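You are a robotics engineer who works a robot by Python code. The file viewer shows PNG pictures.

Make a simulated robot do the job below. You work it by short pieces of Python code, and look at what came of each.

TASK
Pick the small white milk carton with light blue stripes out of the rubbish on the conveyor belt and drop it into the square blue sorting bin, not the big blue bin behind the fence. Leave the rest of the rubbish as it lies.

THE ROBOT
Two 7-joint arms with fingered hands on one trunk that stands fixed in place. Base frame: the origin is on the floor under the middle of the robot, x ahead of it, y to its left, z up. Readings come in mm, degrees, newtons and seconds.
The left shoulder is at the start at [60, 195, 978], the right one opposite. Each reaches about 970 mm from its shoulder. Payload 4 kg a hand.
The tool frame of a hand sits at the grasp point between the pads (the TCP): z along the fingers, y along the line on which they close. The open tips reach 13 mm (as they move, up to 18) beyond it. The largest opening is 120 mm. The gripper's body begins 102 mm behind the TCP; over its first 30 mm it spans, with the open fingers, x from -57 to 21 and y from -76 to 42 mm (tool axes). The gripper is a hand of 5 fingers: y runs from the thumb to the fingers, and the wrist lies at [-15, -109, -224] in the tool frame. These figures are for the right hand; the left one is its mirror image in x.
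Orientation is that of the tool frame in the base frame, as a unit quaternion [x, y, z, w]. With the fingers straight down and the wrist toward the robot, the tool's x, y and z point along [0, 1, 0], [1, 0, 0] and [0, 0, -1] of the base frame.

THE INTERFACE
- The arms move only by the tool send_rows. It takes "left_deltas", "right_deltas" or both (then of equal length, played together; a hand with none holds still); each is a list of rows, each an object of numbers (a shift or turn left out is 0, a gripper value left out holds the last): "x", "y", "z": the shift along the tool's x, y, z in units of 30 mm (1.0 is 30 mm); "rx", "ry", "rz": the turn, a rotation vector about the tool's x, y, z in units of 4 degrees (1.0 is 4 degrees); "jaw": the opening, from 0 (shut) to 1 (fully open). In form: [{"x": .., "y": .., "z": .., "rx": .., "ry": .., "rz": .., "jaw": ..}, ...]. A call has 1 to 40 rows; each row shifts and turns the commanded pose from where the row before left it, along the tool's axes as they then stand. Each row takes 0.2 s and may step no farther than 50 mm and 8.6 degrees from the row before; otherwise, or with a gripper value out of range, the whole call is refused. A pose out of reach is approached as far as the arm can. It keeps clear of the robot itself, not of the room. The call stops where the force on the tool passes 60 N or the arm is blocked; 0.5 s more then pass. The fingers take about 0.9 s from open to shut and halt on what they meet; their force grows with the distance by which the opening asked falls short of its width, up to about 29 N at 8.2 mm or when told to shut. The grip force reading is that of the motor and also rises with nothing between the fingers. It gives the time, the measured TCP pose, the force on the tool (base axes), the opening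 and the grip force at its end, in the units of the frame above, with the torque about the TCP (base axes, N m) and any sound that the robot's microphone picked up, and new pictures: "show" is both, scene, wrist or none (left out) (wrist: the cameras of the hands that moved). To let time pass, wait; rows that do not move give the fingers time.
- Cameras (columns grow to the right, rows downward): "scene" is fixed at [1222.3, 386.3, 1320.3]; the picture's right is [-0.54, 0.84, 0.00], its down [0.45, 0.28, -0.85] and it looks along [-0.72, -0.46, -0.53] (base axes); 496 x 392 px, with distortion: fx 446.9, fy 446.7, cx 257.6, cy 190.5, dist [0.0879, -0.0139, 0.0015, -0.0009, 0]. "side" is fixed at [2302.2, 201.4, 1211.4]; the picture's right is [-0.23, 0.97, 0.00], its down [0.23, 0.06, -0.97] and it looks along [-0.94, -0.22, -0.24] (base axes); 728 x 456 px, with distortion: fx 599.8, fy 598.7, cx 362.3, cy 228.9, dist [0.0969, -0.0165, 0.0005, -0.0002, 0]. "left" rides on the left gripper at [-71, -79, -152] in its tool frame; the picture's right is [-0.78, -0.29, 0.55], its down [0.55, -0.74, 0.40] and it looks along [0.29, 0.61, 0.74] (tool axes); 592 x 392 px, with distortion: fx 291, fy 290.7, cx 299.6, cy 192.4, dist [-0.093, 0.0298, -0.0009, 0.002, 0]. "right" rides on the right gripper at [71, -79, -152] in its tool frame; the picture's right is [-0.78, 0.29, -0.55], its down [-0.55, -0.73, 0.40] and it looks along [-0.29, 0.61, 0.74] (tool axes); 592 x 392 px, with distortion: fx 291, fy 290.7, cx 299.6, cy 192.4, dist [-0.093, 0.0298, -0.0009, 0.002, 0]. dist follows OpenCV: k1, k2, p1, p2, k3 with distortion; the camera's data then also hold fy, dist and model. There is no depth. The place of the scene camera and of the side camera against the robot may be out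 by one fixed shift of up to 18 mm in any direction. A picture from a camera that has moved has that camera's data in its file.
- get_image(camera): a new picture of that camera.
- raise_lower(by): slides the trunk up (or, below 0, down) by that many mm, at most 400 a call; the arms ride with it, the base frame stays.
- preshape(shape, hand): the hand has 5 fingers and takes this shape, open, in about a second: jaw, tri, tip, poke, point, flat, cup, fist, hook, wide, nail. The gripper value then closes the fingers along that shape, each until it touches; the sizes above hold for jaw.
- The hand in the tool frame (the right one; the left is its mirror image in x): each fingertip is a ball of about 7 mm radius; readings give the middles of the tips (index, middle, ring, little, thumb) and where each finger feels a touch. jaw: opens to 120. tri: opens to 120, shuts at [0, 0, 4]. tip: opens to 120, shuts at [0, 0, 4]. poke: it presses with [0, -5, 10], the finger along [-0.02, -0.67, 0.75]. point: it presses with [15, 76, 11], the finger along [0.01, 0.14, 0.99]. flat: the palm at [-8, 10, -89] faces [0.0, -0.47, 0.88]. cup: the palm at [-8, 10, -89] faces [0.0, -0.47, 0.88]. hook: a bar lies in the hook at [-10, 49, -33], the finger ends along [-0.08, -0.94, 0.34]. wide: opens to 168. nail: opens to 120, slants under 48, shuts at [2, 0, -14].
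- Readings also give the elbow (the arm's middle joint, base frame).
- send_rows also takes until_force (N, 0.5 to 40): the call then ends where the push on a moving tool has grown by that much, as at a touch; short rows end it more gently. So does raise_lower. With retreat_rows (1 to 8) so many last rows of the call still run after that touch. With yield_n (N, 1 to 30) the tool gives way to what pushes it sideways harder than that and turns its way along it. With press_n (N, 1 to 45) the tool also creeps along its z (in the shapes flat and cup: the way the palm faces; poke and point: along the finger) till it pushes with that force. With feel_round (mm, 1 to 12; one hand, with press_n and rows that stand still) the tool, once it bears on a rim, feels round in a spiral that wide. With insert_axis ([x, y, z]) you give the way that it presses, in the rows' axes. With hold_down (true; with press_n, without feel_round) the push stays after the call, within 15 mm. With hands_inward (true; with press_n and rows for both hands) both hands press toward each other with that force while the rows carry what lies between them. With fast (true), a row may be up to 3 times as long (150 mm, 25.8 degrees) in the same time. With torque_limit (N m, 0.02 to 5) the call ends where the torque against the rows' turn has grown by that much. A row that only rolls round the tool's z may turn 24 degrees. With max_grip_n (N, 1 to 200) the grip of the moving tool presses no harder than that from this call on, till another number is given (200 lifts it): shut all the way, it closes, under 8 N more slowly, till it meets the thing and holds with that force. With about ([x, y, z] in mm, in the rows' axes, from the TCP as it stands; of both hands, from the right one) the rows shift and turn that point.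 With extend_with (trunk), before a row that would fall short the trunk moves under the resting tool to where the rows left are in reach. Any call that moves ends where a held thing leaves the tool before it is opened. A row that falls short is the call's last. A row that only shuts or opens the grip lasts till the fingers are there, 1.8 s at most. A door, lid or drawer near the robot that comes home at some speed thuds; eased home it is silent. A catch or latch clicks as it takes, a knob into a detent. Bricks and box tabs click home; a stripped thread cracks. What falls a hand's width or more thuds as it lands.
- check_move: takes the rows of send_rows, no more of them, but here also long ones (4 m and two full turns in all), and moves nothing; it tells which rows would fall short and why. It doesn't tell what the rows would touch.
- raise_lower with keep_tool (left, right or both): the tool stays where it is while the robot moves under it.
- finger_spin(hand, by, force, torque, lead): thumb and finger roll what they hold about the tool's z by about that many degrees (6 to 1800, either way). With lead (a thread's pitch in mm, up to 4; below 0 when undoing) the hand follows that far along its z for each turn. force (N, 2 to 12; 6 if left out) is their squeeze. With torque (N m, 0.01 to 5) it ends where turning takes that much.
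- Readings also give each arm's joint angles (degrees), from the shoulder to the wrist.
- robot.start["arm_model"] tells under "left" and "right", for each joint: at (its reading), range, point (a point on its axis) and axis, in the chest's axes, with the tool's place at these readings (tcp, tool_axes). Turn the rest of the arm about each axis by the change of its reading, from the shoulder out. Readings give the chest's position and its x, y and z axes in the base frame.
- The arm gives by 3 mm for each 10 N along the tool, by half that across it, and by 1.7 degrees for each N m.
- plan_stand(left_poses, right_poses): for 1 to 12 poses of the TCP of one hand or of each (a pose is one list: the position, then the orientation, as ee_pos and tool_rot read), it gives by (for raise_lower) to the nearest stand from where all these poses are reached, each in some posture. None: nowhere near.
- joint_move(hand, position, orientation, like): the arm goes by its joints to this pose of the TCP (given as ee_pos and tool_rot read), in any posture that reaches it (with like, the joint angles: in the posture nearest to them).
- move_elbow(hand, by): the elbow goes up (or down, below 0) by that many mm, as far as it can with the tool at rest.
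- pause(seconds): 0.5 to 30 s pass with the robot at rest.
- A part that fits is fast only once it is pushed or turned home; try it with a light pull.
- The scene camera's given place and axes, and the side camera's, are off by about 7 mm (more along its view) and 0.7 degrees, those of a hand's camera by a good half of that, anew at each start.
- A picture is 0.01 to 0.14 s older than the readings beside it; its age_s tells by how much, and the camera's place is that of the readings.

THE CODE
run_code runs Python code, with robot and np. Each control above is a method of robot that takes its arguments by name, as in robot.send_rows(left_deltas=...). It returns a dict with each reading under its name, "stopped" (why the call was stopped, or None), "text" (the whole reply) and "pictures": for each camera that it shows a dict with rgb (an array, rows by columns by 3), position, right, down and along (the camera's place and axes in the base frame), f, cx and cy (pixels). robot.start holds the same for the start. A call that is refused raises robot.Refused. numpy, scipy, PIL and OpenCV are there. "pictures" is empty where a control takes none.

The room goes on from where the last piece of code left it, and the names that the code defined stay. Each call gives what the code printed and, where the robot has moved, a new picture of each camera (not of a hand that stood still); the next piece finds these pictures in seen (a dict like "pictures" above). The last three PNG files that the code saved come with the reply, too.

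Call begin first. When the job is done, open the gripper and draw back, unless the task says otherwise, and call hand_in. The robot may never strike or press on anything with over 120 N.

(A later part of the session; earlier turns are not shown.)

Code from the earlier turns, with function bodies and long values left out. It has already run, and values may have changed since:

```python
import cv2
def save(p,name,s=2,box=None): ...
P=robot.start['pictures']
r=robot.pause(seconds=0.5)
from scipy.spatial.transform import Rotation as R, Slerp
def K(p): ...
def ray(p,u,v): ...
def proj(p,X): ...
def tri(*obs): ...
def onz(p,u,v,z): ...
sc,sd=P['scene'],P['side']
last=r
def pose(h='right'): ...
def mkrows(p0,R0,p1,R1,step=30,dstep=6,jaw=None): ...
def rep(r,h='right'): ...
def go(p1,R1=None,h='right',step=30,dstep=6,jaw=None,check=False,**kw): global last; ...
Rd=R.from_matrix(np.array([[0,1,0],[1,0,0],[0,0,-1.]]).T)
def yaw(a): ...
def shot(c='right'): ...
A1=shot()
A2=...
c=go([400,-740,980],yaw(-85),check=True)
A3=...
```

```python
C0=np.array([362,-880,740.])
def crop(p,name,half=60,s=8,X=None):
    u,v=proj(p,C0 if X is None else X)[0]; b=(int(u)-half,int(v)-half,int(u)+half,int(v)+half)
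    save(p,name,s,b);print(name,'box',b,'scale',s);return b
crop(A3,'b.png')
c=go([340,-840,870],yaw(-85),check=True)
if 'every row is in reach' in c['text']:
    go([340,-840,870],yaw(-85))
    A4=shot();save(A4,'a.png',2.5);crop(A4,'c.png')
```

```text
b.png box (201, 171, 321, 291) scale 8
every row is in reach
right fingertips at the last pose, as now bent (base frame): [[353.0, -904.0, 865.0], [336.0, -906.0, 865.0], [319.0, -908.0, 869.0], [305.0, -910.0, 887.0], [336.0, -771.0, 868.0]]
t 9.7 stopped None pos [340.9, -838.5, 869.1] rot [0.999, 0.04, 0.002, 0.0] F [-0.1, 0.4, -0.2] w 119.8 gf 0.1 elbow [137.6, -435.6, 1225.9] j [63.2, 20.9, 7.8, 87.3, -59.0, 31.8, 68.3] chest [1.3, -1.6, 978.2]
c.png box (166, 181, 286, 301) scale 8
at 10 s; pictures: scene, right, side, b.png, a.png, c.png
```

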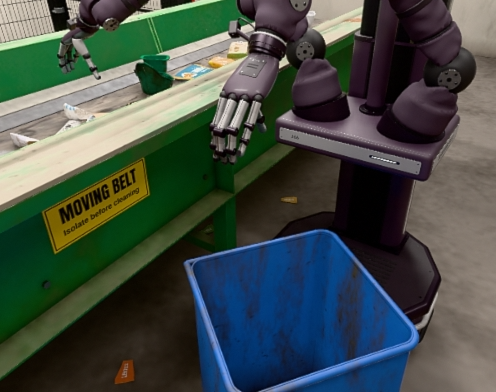

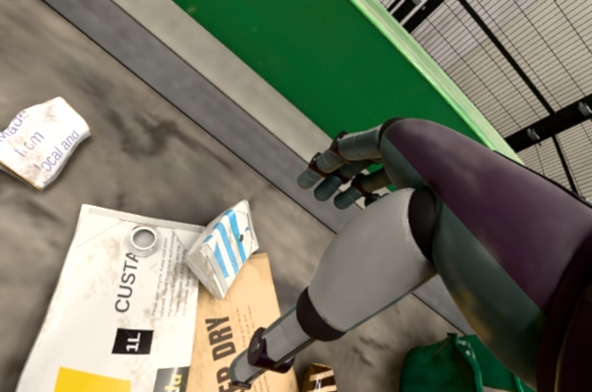

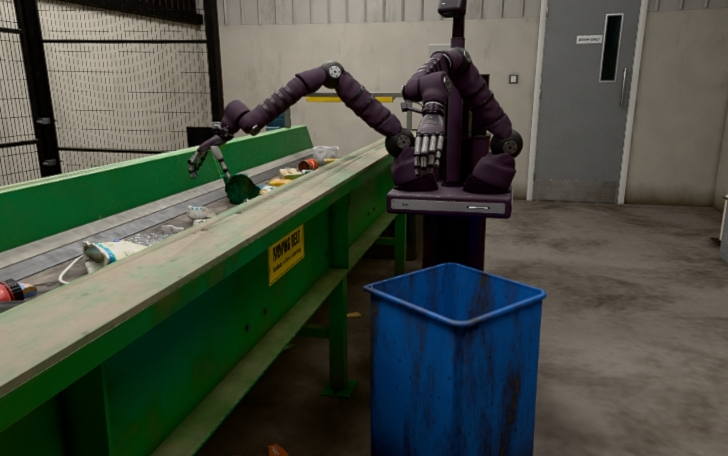

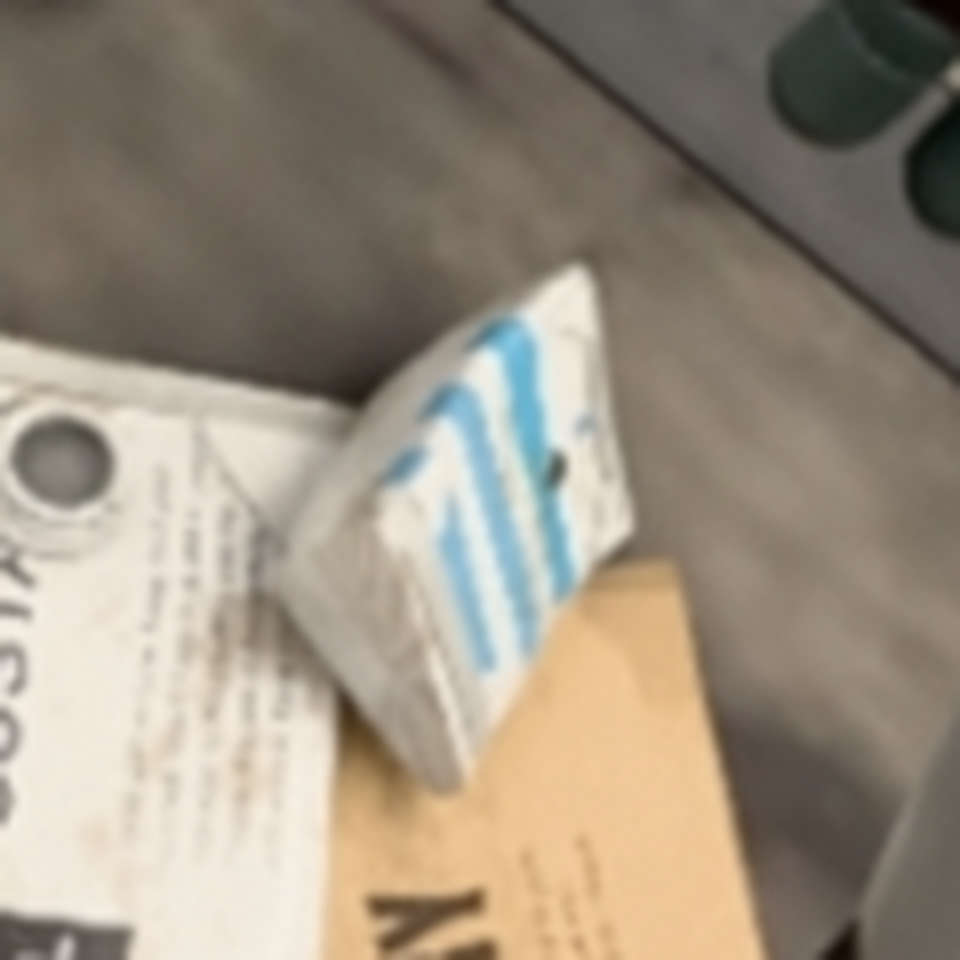

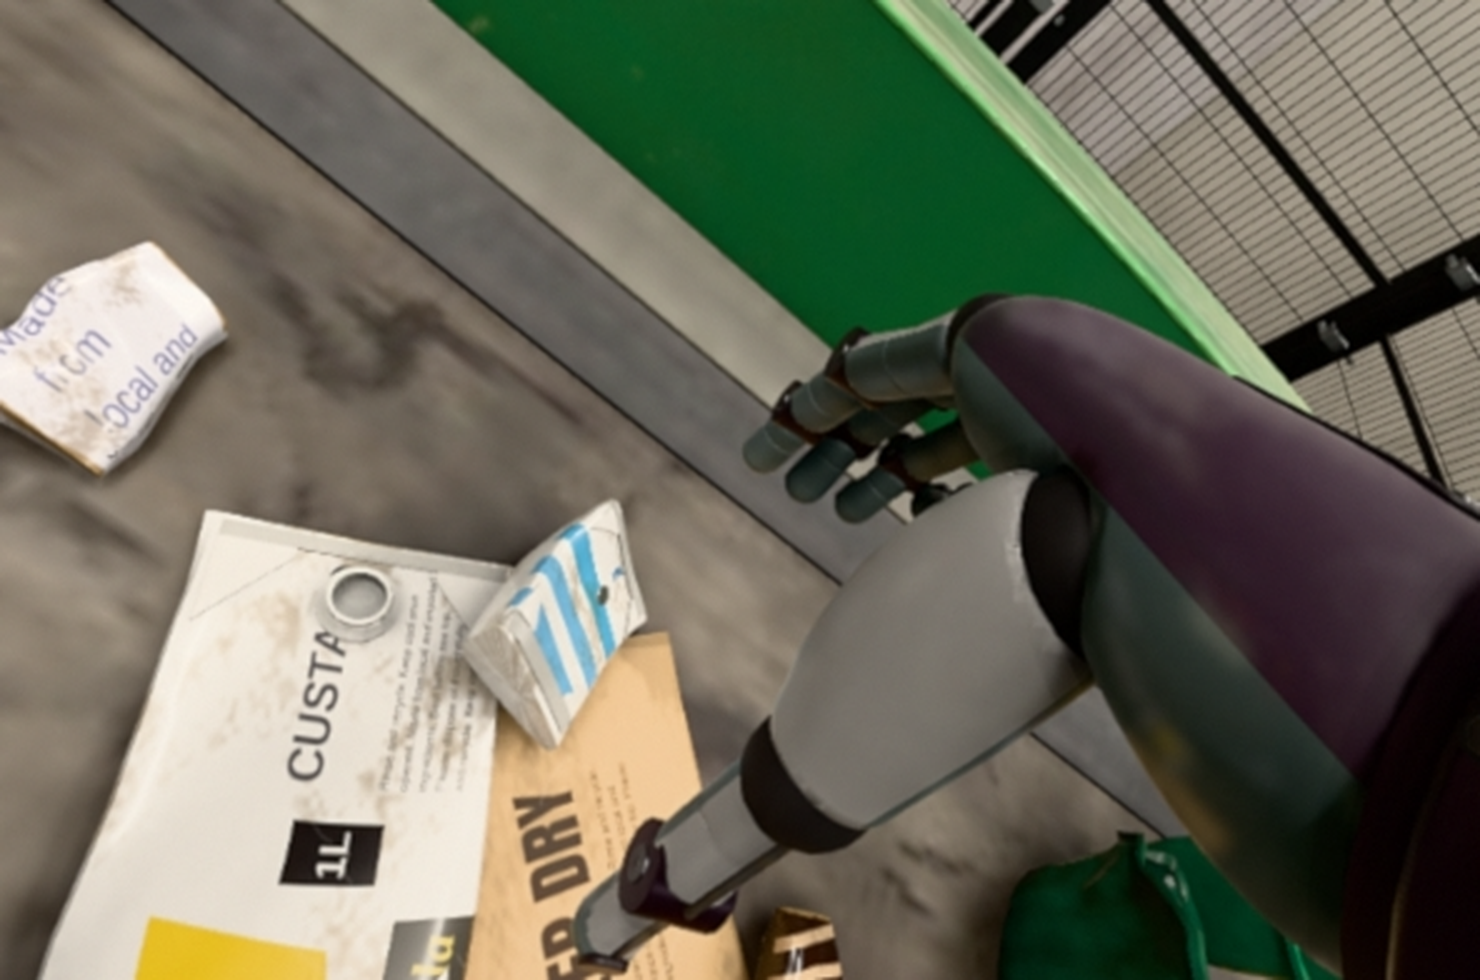

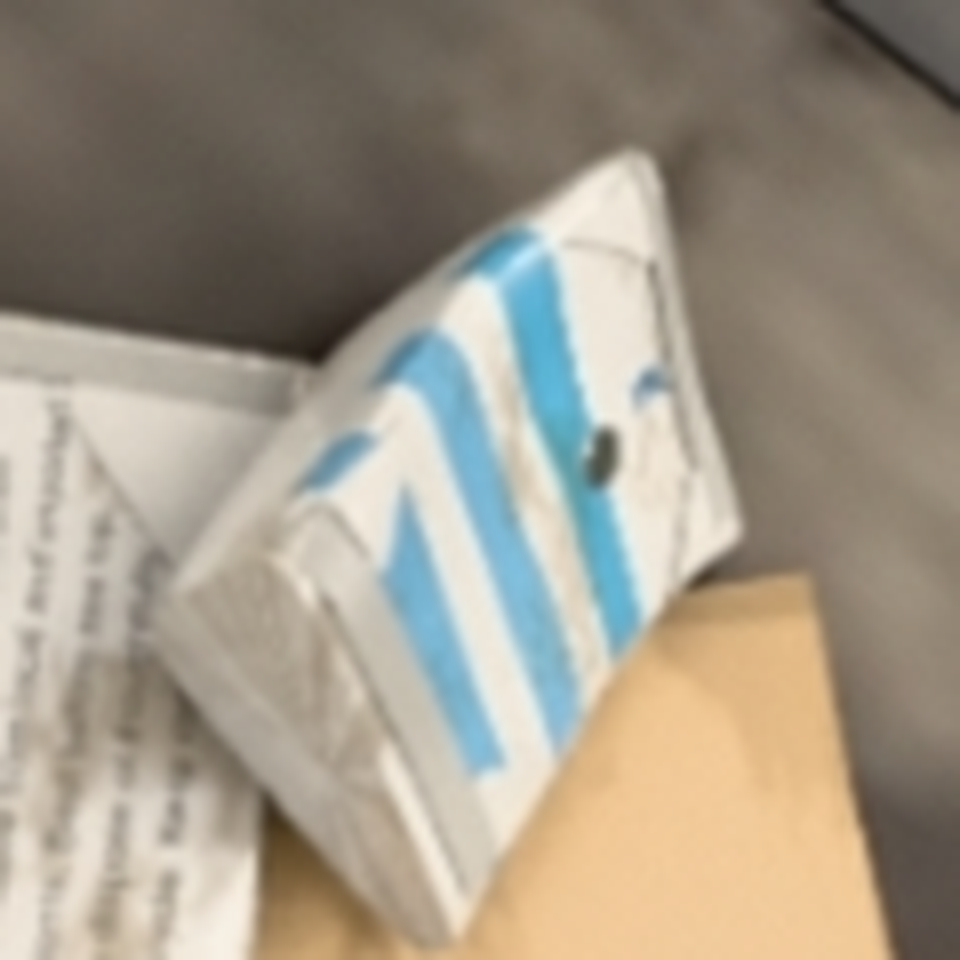

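```python
camT=np.array([71,-79,-152.]);cr=np.array([-0.78,0.29,-0.55]);cd=np.array([-0.55,-0.73,0.40]);ca=np.array([-0.29,0.61,0.74])
def viewpos(Rt,X,u,v,dist):
    d=(u-299.6)/291*cr+(v-192.4)/291*cd+ca;d/=np.linalg.norm(d)
    return np.array(X)-Rt.apply(camT+d*dist)
for a,u,v in [(-140,230,190),(-20,230,200)]:
    p=viewpos(yaw(a),C0,u,v,310);print(a,p.round());go(p,yaw(a),check=True)
```

```text
-140 [ 401. -793.  849.]
every row is in reach
right fingertips at the last pose, as now bent (base frame): [[354.0, -841.0, 845.0], [343.0, -828.0, 845.0], [332.0, -815.0, 850.0], [321.0, -804.0, 868.0], [453.0, -750.0, 848.0]]
-20 [ 277. -887.  853.]
every row is in reach
right fingertips at the last pose, as now bent (base frame): [[343.0, -904.0, 849.0], [337.0, -920.0, 849.0], [332.0, -936.0, 854.0], [328.0, -950.0, 872.0], [215.0, -864.0, 852.0]]
at 10 s; pictures: scene, side
```

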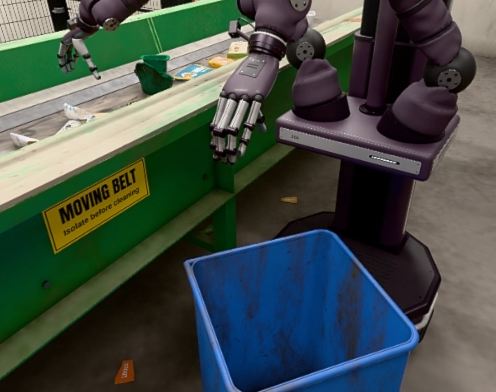

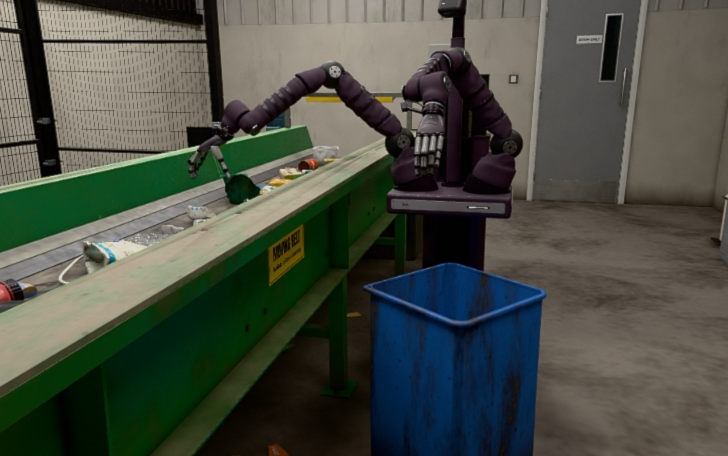

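```python
go([405,-795,865],yaw(-135));A5=shot();crop(A5,'a.png')
go([340,-840,880],yaw(-85))
go([280,-887,870],yaw(-20));A6=shot();crop(A6,'b.png');save(A6,'c.png',2.5)
```

```text
t 12.1 stopped None pos [406.8, -794.8, 864.3] rot [0.924, -0.383, 0.0, -0.001] F [0.4, -0.4, 0.1] w 119.8 gf 0.1 elbow [226.6, -442.3, 1169.0] j [45.6, 35.7, 3.6, 66.0, -56.4, 74.8, 111.3] chest [1.9, -2.6, 978.5]
a.png box (178, 138, 298, 258) scale 8
t 14.5 stopped None pos [340.8, -838.4, 881.4] rot [0.999, 0.045, -0.003, 0.001] F [0.0, 0.0, 0.0] w 119.8 gf 0.0 elbow [138.6, -432.0, 1226.7] j [62.0, 20.4, 6.7, 86.1, -56.5, 32.8, 65.2] chest [1.6, -2.6, 978.5]
t 17.2 stopped None pos [277.2, -888.3, 869.1] rot [0.819, 0.573, 0.002, 0.0] F [-0.7, 0.6, 0.3] w 119.8 gf 0.1 elbow [52.6, -522.2, 1119.6] j [99.4, 43.5, 61.8, 48.8, -23.7, 58.3, -45.5] chest [1.2, -2.1, 978.1]
b.png box (165, 146, 285, 266) scale 8
at 17 s; pictures: scene, right, side, a.png, b.png, c.png
```

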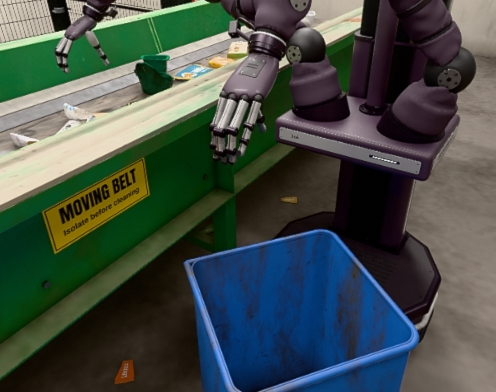

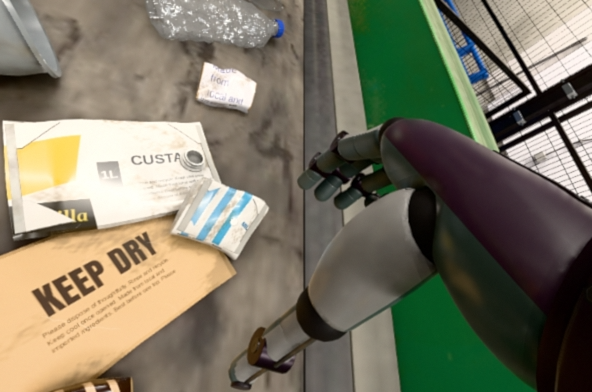

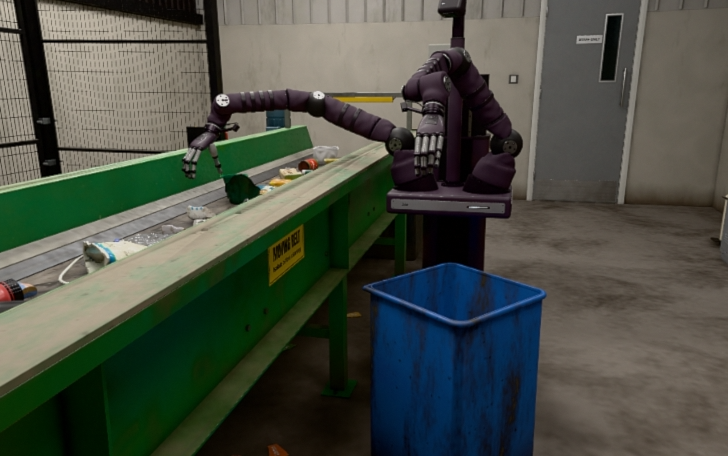

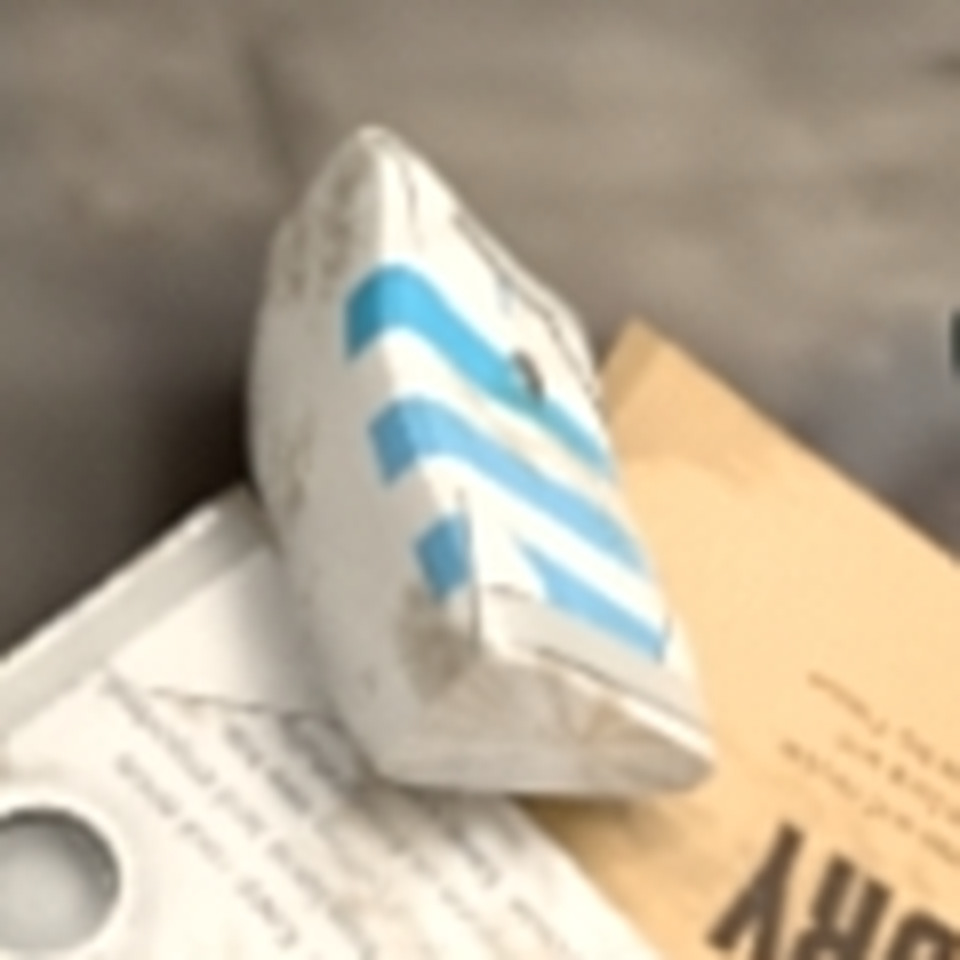

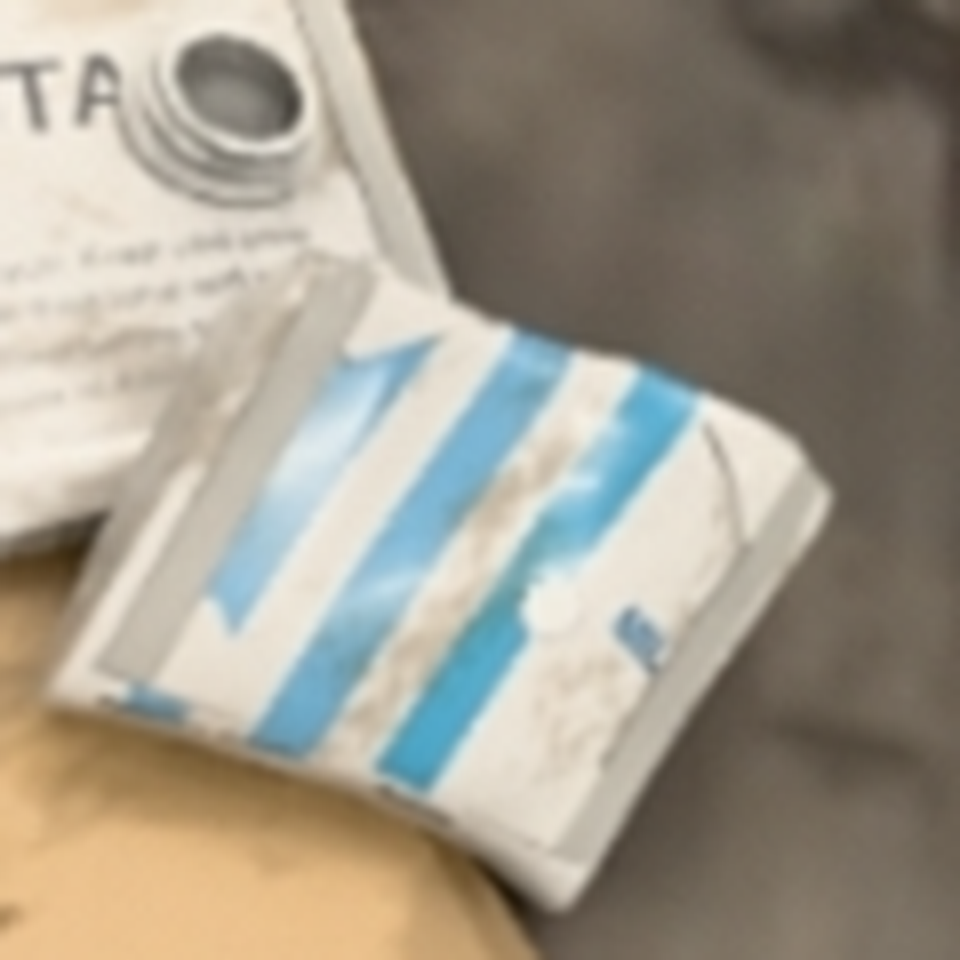

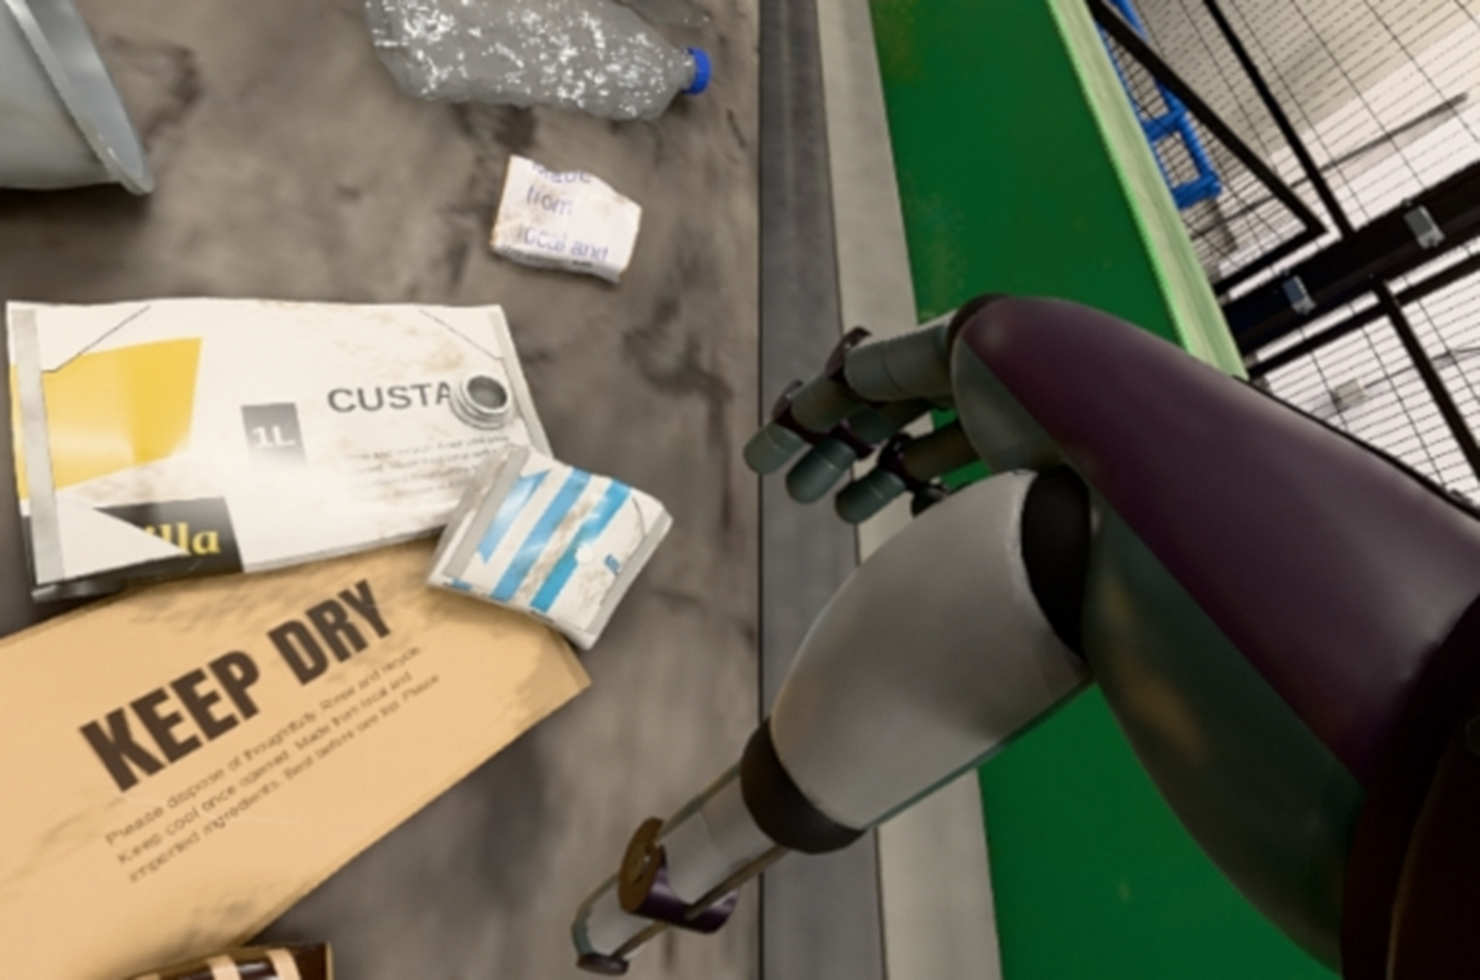

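```python
def o4(u,v):return (A4,166+u/8-.5,181+v/8-.5)
def o5(u,v):return (A5,178+u/8-.5,138+v/8-.5)
def o6(u,v):return (A6,165+u/8-.5,146+v/8-.5)
def o3(u,v):return (A3,201+u/8-.5,171+v/8-.5)
pts={}
for n,o in dict(a=[o4(640,150),o5(375,128),o6(830,490),o3(582,262)],b=[o4(742,530),o6(565,910),o3(635,530)],c=[o4(445,945),o5(712,765),o6(50,700),o3(450,792)],
 d=[o4(295,520),o5(485,600),o6(312,250)],e=[o4(160,610),o5(385,780),o3(270,580)],spot=[o4(600,457),o5(527,375),o6(550,600),o3(555,468)],
 s1=[o4(520,232),o5(395,268),o6(670,385)],s1b=[o4(625,655),o6(405,780)],s1side=[o4(455,272),o5(350,330)],
 card=[o4(808,572),o5(636,318),o3(675,560),(A6,590/2.5,685/2.5)],spout=[(A4,360/2.5,594/2.5),o5(35,880),o6(240,88),o3(62,462)],
 cust1=[(A4,207/2.5,511/2.5),(A6,500/2.5,306/2.5),(A3,421/2.5,516/2.5)],cust2=[o4(310,360),o5(248,482)],
 Y=[o5(790,825),(A6,368/2.5,582/2.5),(A4,570/2.5,790/2.5)]).items():
    X,e=tri(*o);pts[n]=X;print(n,X,e)
save(sc,'a.png',12,(50,90,110,140));save(sd,'b.png',12,(175,190,235,240))
```

```text
a [ 370.4 -928.2  752.6] [0.9, 2.7, 3.1, 1.4]
b [ 318.5 -914.   702.9] [1.8, 3.4, 1.8]
c [ 329.8 -835.8  715.7] [1.2, 3.9, 2.8, 1.7]
d [ 380.  -853.2  760.9] [2.0, 5.7, 6.7]
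e [ 386.  -845.3  729.9] [1.8, 1.4, 2.4]
spot [ 350.3 -894.5  737.6] [0.7, 2.8, 3.4, 1.0]
s1 [ 377.  -902.3  758.4] [2.2, 4.1, 5.0]
s1b [ 328.4 -882.4  713.7] [0.9, 0.9]
s1side [ 381.7 -899.1  751.9] [2.2, 2.2]
card [ 303.4 -918.9  697. ] [1.7, 2.5, 1.4, 3.4]
spout [ 429.  -843.8  715.6] [0.7, 2.7, 3.2, 1.1]
cust1 [ 496.6 -841.8  697.4] [0.8, 1.4, 0.7]
cust2 [ 388.5 -890.9  722.1] [1.9, 1.9]
Y [ 321.1 -819.6  725.7] [6.9, 9.0, 3.5]
at 17 s; pictures: a.png, b.png
```

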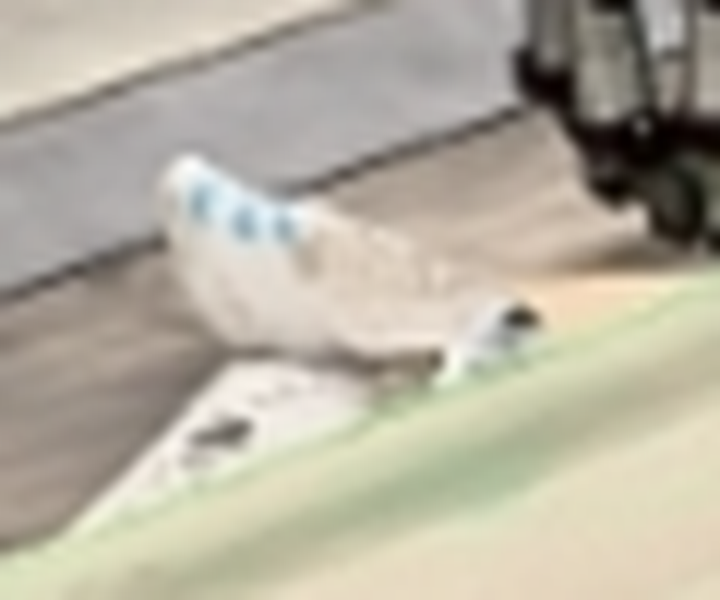

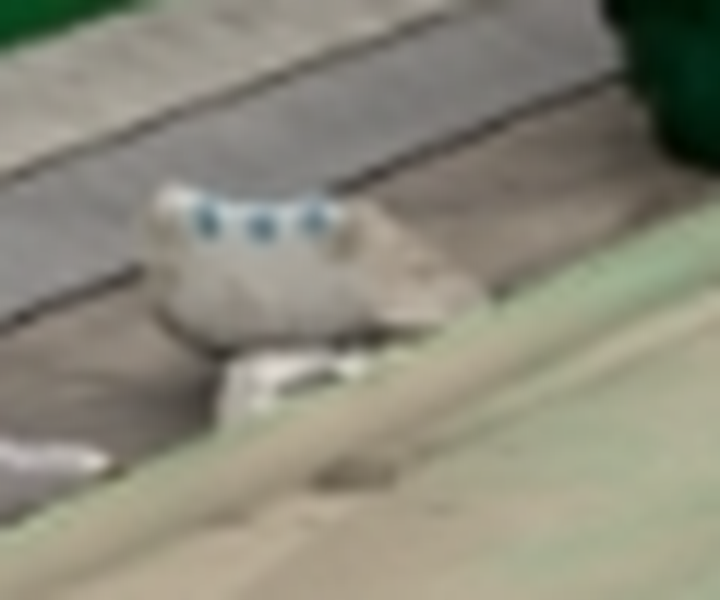

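```python
from scipy.optimize import least_squares
views=[A2,A3,A4,A5,A6]
# hand mask: pixels of the hand
mask=np.full((392,592),255,np.uint8)
cv2.fillPoly(mask,[np.array([[222,392],[222,355],[250,320],[295,285],[310,245],[335,215],[290,190],[295,165],[335,125],[390,110],[440,115],[592,195],[592,392],[470,392],[435,290],[330,350],[290,380],[260,392]])],0)
sift=cv2.SIFT_create(contrastThreshold=0.015)
F=[]
for p in views:
    g=cv2.cvtColor(p['rgb'].astype(np.uint8),cv2.COLOR_RGB2GRAY);g=cv2.resize(g,None,fx=2,fy=2,interpolation=cv2.INTER_CUBIC)
    k,d=sift.detectAndCompute(g,cv2.resize(mask,None,fx=2,fy=2));F.append((np.array([x.pt for x in k])/2-0.375,d))
M=[]
for i in range(5):
  for j in range(i+1,5):
    n=0
    for m,m2 in cv2.BFMatcher().knnMatch(F[i][1],F[j][1],k=2):
        if m.distance<0.75*m2.distance:
            a=F[i][0][m.queryIdx];b=F[j][0][m.trainIdx]
            X,e=tri((views[i],*a),(views[j],*b))
            if max(e)<6 and 650<X[2]<800 and -1100<X[1]<-500: M.append((i,j,a,b));n+=1
    print(i,j,n,end='; ')
def corr(p,x):
    B=np.stack([p['right'],p['down'],p['along']],1);q=dict(p)
    q['position']=p['position']+B@x[:3];B2=B@R.from_rotvec(np.radians(x[3:6])).as_matrix()
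    q['right'],q['down'],q['along']=B2.T;return q
def nd(p,uv):
    n=cv2.undistortPointsIter(np.array([[uv]],float),K(p),np.array(p['dist'],float),None,None,(3,100,1e-9))[0,0];d=np.r_[n,1];return d/np.linalg.norm(d)
I=np.array([m[0] for m in M]);J=np.array([m[1] for m in M]);DA=np.array([nd(A2,m[2]) for m in M]);DB=np.array([nd(A2,m[3]) for m in M])
def res(x):
    V=[corr(p,x) for p in views];O=np.array([v['position'] for v in V]);B=np.array([np.stack([v['right'],v['down'],v['along']],1) for v in V])
    da=np.einsum('nij,nj->ni',B[I],DA);db=np.einsum('nij,nj->ni',B[J],DB);n=np.cross(da,db);n/=np.linalg.norm(n,axis=1)[:,None]
    return np.r_[((O[I]-O[J])*n).sum(1),x[:3]/2,x[3:]/0.25]
s=least_squares(res,np.zeros(6),loss='soft_l1');xc=s.x
print();print(xc.round(2),np.median(abs(res(np.zeros(6))[:-6])),np.median(abs(res(xc)[:-6])))
V=[corr(p,xc) for p in views]
PC=np.array([tri((V[i],*a),(V[j],*b))[0] for i,j,a,b in M])
sel=PC[(abs(PC[:,0]-350)<130)&(PC[:,1]<-780)]
print(len(sel));print(sel[np.argsort(sel[:,1])][::2].round())
```

```text
0 1 234; 0 2 85; 0 3 64; 0 4 52; 1 2 146; 1 3 109; 1 4 52; 2 3 140; 2 4 65; 3 4 63; 
[-9.51 12.27 19.71  0.08 -0.41 -0.59] 2.2997492709063656 0.4577603055162691
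647
[[  343. -1038.   634.]
 [  350. -1033.   646.]
 [  466. -1024.   675.]
 [  411. -1023.   679.]
 [  352. -1023.   677.]
 [  382. -1020.   677.]
 [  382. -1019.   679.]
 [  410. -1016.   687.]
 [  328. -1013.   654.]
 [  342. -1010.   665.]
 [  357. -1009.   660.]
 [  342. -1008.   667.]
 [  383. -1006.   696.]
 [  330. -1005.   664.]
 [  357. -1004.   670.]
 [  331. -1003.   668.]
 [  290. -1002.   671.]
 [  377. -1001.   673.]
 [  291.  -998.   675.]
 [  252.  -997.   686.]
 [  292.  -992.   661.]
 [  293.  -989.   664.]
 [  293.  -986.   669.]
 [  473.  -985.   664.]
 [  297.  -983.   674.]
 [  472.  -981.   669.]
 [  472.  -979.   673.]
 [  472.  -978.   674.]
 [  471.  -976.   676.]
 [  407.  -972.   674.]
 [  447.  -971.   669.]
 [  478.  -969.   665.]
 [  280.  -968.   674.]
 [  477.  -967.   667.]
 [  478.  -964.   673.]
 [  251.  -956.   662.]
 [  253.  -950.   670.]
 [  255.  -950.   671.]
 [  353.  -948.   693.]
 [  273.  -946.   660.]
 [  370.  -942.   698.]
 [  274.  -941.   667.]
 [  278.  -938.   672.]
 [  278.  -938.   673.]
 [  284.  -932.   663.]
 [  285.  -929.   667.]
 [  287.  -927.   670.]
 [  366.  -920.   721.]
 [  297.  -917.   660.]
 [  375.  -916.   709.]
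 [  474.  -913.   703.]
 [  320.  -912.   680.]
 [  320.  -912.   680.]
 [  328.  -910.   682.]
 [  299.  -908.   669.]
 [  316.  -907.   676.]
 [  446.  -906.   667.]
 [  392.  -906.   673.]
 [  301.  -905.   674.]
 [  301.  -905.   676.]
 [  330.  -904.   693.]
 [  350.  -903.   709.]
 [  351.  -902.   712.]
 [  345.  -900.   701.]
 [  346.  -898.   705.]
 [  349.  -896.   708.]
 [  374.  -894.   725.]
 [  379.  -881.   728.]
 [  367.  -880.   726.]
 [  401.  -876.   687.]
 [  410.  -872.   683.]
 [  405.  -869.   675.]
 [  450.  -868.   674.]
 [  404.  -867.   680.]
 [  405.  -867.   680.]
 [  470.  -865.   668.]
 [  408.  -864.   683.]
 [  402.  -863.   683.]
 [  399.  -862.   686.]
 [  368.  -862.   726.]
 [  394.  -862.   684.]
 [  421.  -861.   678.]
 [  426.  -860.   681.]
 [  397.  -860.   679.]
 [  391.  -860.   687.]
 [  369.  -858.   734.]
 [  363.  -857.   731.]
 [  402.  -857.   686.]
 [  398.  -857.   686.]
 [  340.  -855.   706.]
 [  403.  -854.   684.]
 [  393.  -854.   679.]
 [  389.  -852.   678.]
 [  432.  -850.   699.]
 [  291.  -849.   675.]
 [  430.  -848.   695.]
 [  294.  -848.   678.]
 [  425.  -847.   680.]
 [  426.  -847.   682.]
 [  426.  -847.   682.]
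 [  352.  -846.   717.]
 [  402.  -844.   684.]
 [  293.  -844.   672.]
 [  415.  -843.   690.]
 [  289.  -842.   680.]
 [  385.  -842.   684.]
 [  296.  -841.   678.]
 [  296.  -841.   678.]
 [  375.  -841.   688.]
 [  392.  -840.   683.]
 [  296.  -839.   675.]
 [  301.  -838.   676.]
 [  301.  -838.   676.]
 [  301.  -838.   676.]
 [  291.  -838.   675.]
 [  330.  -838.   699.]
 [  385.  -838.   678.]
 [  291.  -838.   676.]
 [  292.  -837.   678.]
 [  357.  -836.   686.]
 [  279.  -836.   674.]
 [  353.  -836.   669.]
 [  376.  -836.   682.]
 [  393.  -836.   684.]
 [  350.  -835.   686.]
 [  278.  -835.   676.]
 [  330.  -835.   692.]
 [  292.  -834.   675.]
 [  293.  -834.   677.]
 [  358.  -834.   686.]
 [  385.  -832.   678.]
 [  285.  -832.   675.]
 [  338.  -831.   676.]
 [  294.  -831.   675.]
 [  463.  -830.   671.]
 [  368.  -830.   689.]
 [  398.  -830.   685.]
 [  442.  -829.   671.]
 [  390.  -828.   685.]
 [  356.  -827.   688.]
 [  382.  -827.   684.]
 [  312.  -827.   673.]
 [  284.  -826.   676.]
 [  442.  -826.   678.]
 [  272.  -825.   680.]
 [  429.  -825.   682.]
 [  426.  -825.   682.]
 [  314.  -825.   678.]
 [  360.  -825.   685.]
 [  441.  -824.   681.]
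 [  391.  -824.   683.]
 [  308.  -824.   677.]
 [  446.  -824.   680.]
 [  442.  -824.   684.]
 [  384.  -823.   685.]
 [  421.  -823.   680.]
 [  428.  -823.   682.]
 [  285.  -823.   675.]
 [  361.  -822.   681.]
 [  375.  -822.   684.]
 [  375.  -821.   684.]
 [  297.  -820.   675.]
 [  362.  -820.   684.]
 [  322.  -819.   675.]
 [  421.  -819.   681.]
 [  322.  -819.   675.]
 [  441.  -819.   681.]
 [  323.  -818.   678.]
 [  428.  -818.   680.]
 [  376.  -818.   682.]
 [  422.  -818.   683.]
 [  422.  -818.   684.]
 [  300.  -818.   675.]
 [  301.  -818.   675.]
 [  300.  -817.   676.]
 [  301.  -817.   678.]
 [  422.  -817.   680.]
 [  425.  -817.   680.]
 [  302.  -817.   679.]
 [  415.  -817.   682.]
 [  436.  -816.   680.]
 [  422.  -816.   683.]
 [  383.  -816.   684.]
 [  382.  -816.   683.]
 [  378.  -815.   679.]
 [  318.  -815.   676.]
 [  292.  -815.   676.]
 [  310.  -815.   672.]
 [  372.  -814.   678.]
 [  386.  -814.   682.]
 [  378.  -813.   684.]
 [  378.  -813.   684.]
 [  311.  -813.   675.]
 [  310.  -813.   676.]
 [  325.  -813.   677.]
 [  311.  -813.   677.]
 [  311.  -813.   676.]
 [  335.  -813.   678.]
 [  301.  -813.   672.]
 [  310.  -813.   677.]
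 [  295.  -812.   674.]
 [  326.  -812.   678.]
 [  310.  -812.   676.]
 [  310.  -812.   676.]
 [  311.  -812.   678.]
 [  311.  -812.   677.]
 [  295.  -812.   676.]
 [  295.  -812.   675.]
 [  312.  -812.   679.]
 [  295.  -812.   676.]
 [  296.  -812.   677.]
 [  417.  -812.   680.]
 [  357.  -812.   685.]
 [  297.  -811.   679.]
 [  417.  -811.   683.]
 [  422.  -811.   680.]
 [  321.  -811.   676.]
 [  418.  -811.   684.]
 [  321.  -811.   677.]
 [  321.  -811.   677.]
 [  413.  -811.   679.]
 [  302.  -810.   676.]
 [  413.  -810.   681.]
 [  302.  -810.   677.]
 [  421.  -810.   683.]
 [  328.  -810.   676.]
 [  303.  -810.   676.]
 [  302.  -810.   677.]
 [  303.  -810.   678.]
 [  318.  -810.   672.]
 [  381.  -808.   680.]
 [  422.  -808.   678.]
 [  289.  -808.   671.]
 [  319.  -807.   676.]
 [  320.  -807.   677.]
 [  311.  -807.   678.]
 [  422.  -807.   681.]
 [  421.  -807.   682.]
 [  375.  -806.   684.]
 [  384.  -806.   683.]
 [  419.  -806.   684.]
 [  308.  -806.   672.]
 [  250.  -805.   677.]
 [  303.  -805.   676.]
 [  408.  -805.   682.]
 [  416.  -805.   682.]
 [  408.  -804.   681.]
 [  415.  -804.   683.]
 [  408.  -804.   682.]
 [  308.  -804.   675.]
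 [  309.  -804.   676.]
 [  408.  -804.   683.]
 [  309.  -804.   676.]
 [  309.  -804.   676.]
 [  309.  -804.   677.]
 [  452.  -803.   679.]
 [  313.  -803.   674.]
 [  284.  -802.   672.]
 [  406.  -802.   682.]
 [  270.  -802.   675.]
 [  315.  -802.   679.]
 [  411.  -801.   681.]
 [  290.  -801.   674.]
 [  290.  -801.   674.]
 [  381.  -801.   684.]
 [  410.  -801.   682.]
 [  285.  -801.   676.]
 [  383.  -800.   688.]
 [  285.  -800.   676.]
 [  290.  -800.   676.]
 [  476.  -800.   667.]
 [  328.  -799.   678.]
 [  378.  -799.   683.]
 [  309.  -799.   676.]
 [  310.  -799.   676.]
 [  407.  -799.   682.]
 [  310.  -798.   677.]
 [  418.  -798.   683.]
 [  310.  -798.   678.]
 [  294.  -797.   735.]
 [  294.  -797.   735.]
 [  314.  -797.   674.]
 [  314.  -797.   675.]
 [  475.  -796.   673.]
 [  412.  -796.   681.]
 [  314.  -796.   676.]
 [  407.  -796.   679.]
 [  297.  -795.   672.]
 [  407.  -794.   683.]
 [  408.  -794.   686.]
 [  376.  -794.   686.]
 [  416.  -793.   678.]
 [  298.  -793.   676.]
 [  298.  -793.   676.]
 [  298.  -793.   676.]
 [  298.  -792.   676.]
 [  298.  -792.   676.]
 [  299.  -792.   678.]
 [  299.  -792.   679.]
 [  300.  -792.   680.]
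 [  300.  -792.   680.]
 [  404.  -792.   683.]
 [  401.  -791.   682.]
 [  400.  -791.   682.]
 [  381.  -790.   684.]
 [  454.  -790.   679.]
 [  454.  -789.   680.]
 [  410.  -789.   686.]
 [  400.  -788.   682.]
 [  297.  -788.   677.]
 [  298.  -788.   676.]
 [  290.  -786.   676.]
 [  479.  -786.   667.]
 [  479.  -786.   671.]
 [  291.  -786.   679.]
 [  290.  -786.   676.]
 [  479.  -786.   671.]
 [  479.  -786.   671.]
 [  407.  -785.   682.]
 [  407.  -785.   683.]
 [  402.  -784.   683.]
 [  402.  -784.   683.]
 [  282.  -783.   676.]
 [  318.  -783.   678.]]
at 17 s; pictures: none, as the robot has not moved
```

```python
def RT(a,roll=0,pitch=0): return yaw(a)*R.from_euler('y',roll,degrees=True)*R.from_euler('x',pitch,degrees=True)
print(RT(-98,25).as_matrix().round(2))
go([340,-840,890],yaw(-85))
for Rt,nm in [(RT(-98,25),'a'),(RT(-90,-22),'b'),(RT(-85,0,22),'c')]:
    p=viewpos(Rt,C0,235,215,340);p[2]=max(p[2],860);print(p.round(),Rt.apply([0,0,1]).round(2))
    c=go(p,Rt,check=True)
```

```text
[[ 0.9  -0.14  0.42]
 [-0.13 -0.99 -0.06]
 [ 0.42  0.   -0.91]]
t 20.1 stopped None pos [339.3, -842.3, 890.7] rot [0.999, 0.044, 0.002, 0.002] F [0.6, 1.0, 0.0] w 119.8 gf 0.0 elbow [136.9, -430.5, 1232.3] j [62.6, 19.7, 7.6, 85.3, -55.1, 33.5, 63.8] chest [0.3, -1.1, 976.7]
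[ 297. -788.  862.] [ 0.42 -0.06 -0.91]
every row is in reach
right fingertips at the last pose, as now bent (base frame): [[297.0, -853.0, 859.0], [282.0, -851.0, 852.0], [264.0, -849.0, 849.0], [243.0, -847.0, 859.0], [309.0, -719.0, 860.0]]
[ 398. -798.  879.] [-0.37 -0.   -0.93]
every row is in reach
right fingertips at the last pose, as now bent (base frame): [[404.0, -863.0, 872.0], [388.0, -863.0, 878.0], [374.0, -864.0, 889.0], [367.0, -865.0, 912.0], [399.0, -729.0, 877.0]]
[ 342. -859.  903.] [-0.03  0.37 -0.93]
every row is in reach
right fingertips at the last pose, as now bent (base frame): [[354.0, -916.0, 873.0], [337.0, -918.0, 873.0], [321.0, -922.0, 877.0], [306.0, -931.0, 893.0], [338.0, -794.0, 926.0]]
at 20 s; pictures: scene, right, side
```

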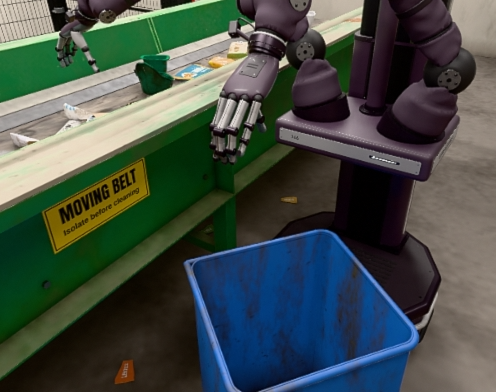

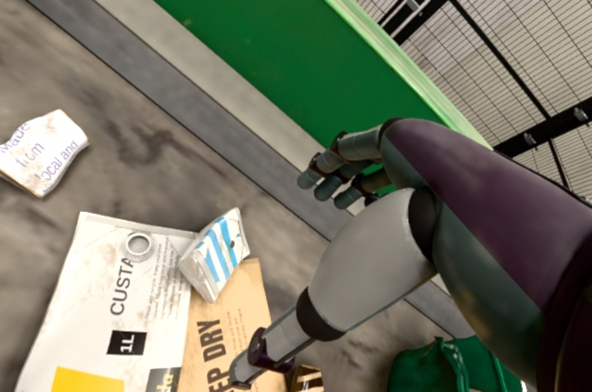

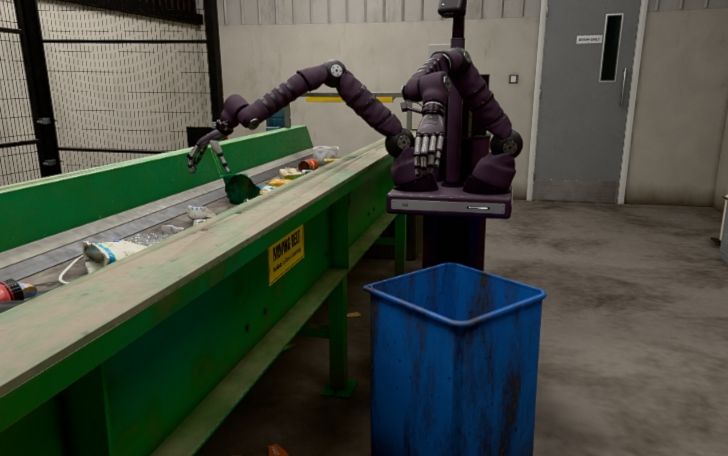

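```python
T=[]
for Rt,p,nm in [(RT(-90,-22),[398,-798,879],'b'),(RT(-85,0,22),[342,-859,903],'c'),(RT(-98,25),[297,-800,870],'a')]:
    go(p,Rt);T.append(shot());bx=crop(T[-1],nm+'.png')
```

```text
t 21.5 stopped None pos [399.9, -796.4, 878.7] rot [0.981, 0.002, -0.192, -0.002] F [0.0, -0.6, 0.6] w 119.8 gf 0.0 elbow [208.7, -439.9, 1182.8] j [47.5, 32.0, 6.6, 73.7, -68.1, 64.4, 70.2] chest [1.9, -2.0, 978.3]
b.png box (177, 154, 297, 274) scale 8
t 24.3 stopped None pos [342.5, -858.9, 902.4] rot [0.981, 0.04, -0.009, -0.19] F [-0.3, -0.8, 0.8] w 119.8 gf 0.0 elbow [200.9, -500.7, 1085.9] j [64.4, 48.8, 27.7, 22.4, -41.3, 81.1, 29.5] chest [1.7, -2.3, 978.3]
c.png box (176, 155, 296, 275) scale 8
t 26.8 stopped None pos [296.5, -798.3, 871.0] rot [0.974, -0.067, 0.218, 0.016] F [-0.5, -0.3, 0.4] w 119.8 gf 0.1 elbow [140.4, -373.0, 1273.1] j [25.0, 12.6, -45.8, 109.7, -43.8, -1.8, 83.1] chest [1.2, -1.9, 977.3]
a.png box (173, 167, 293, 287) scale 8
at 27 s; pictures: scene, right, side, b.png, c.png, a.png
```

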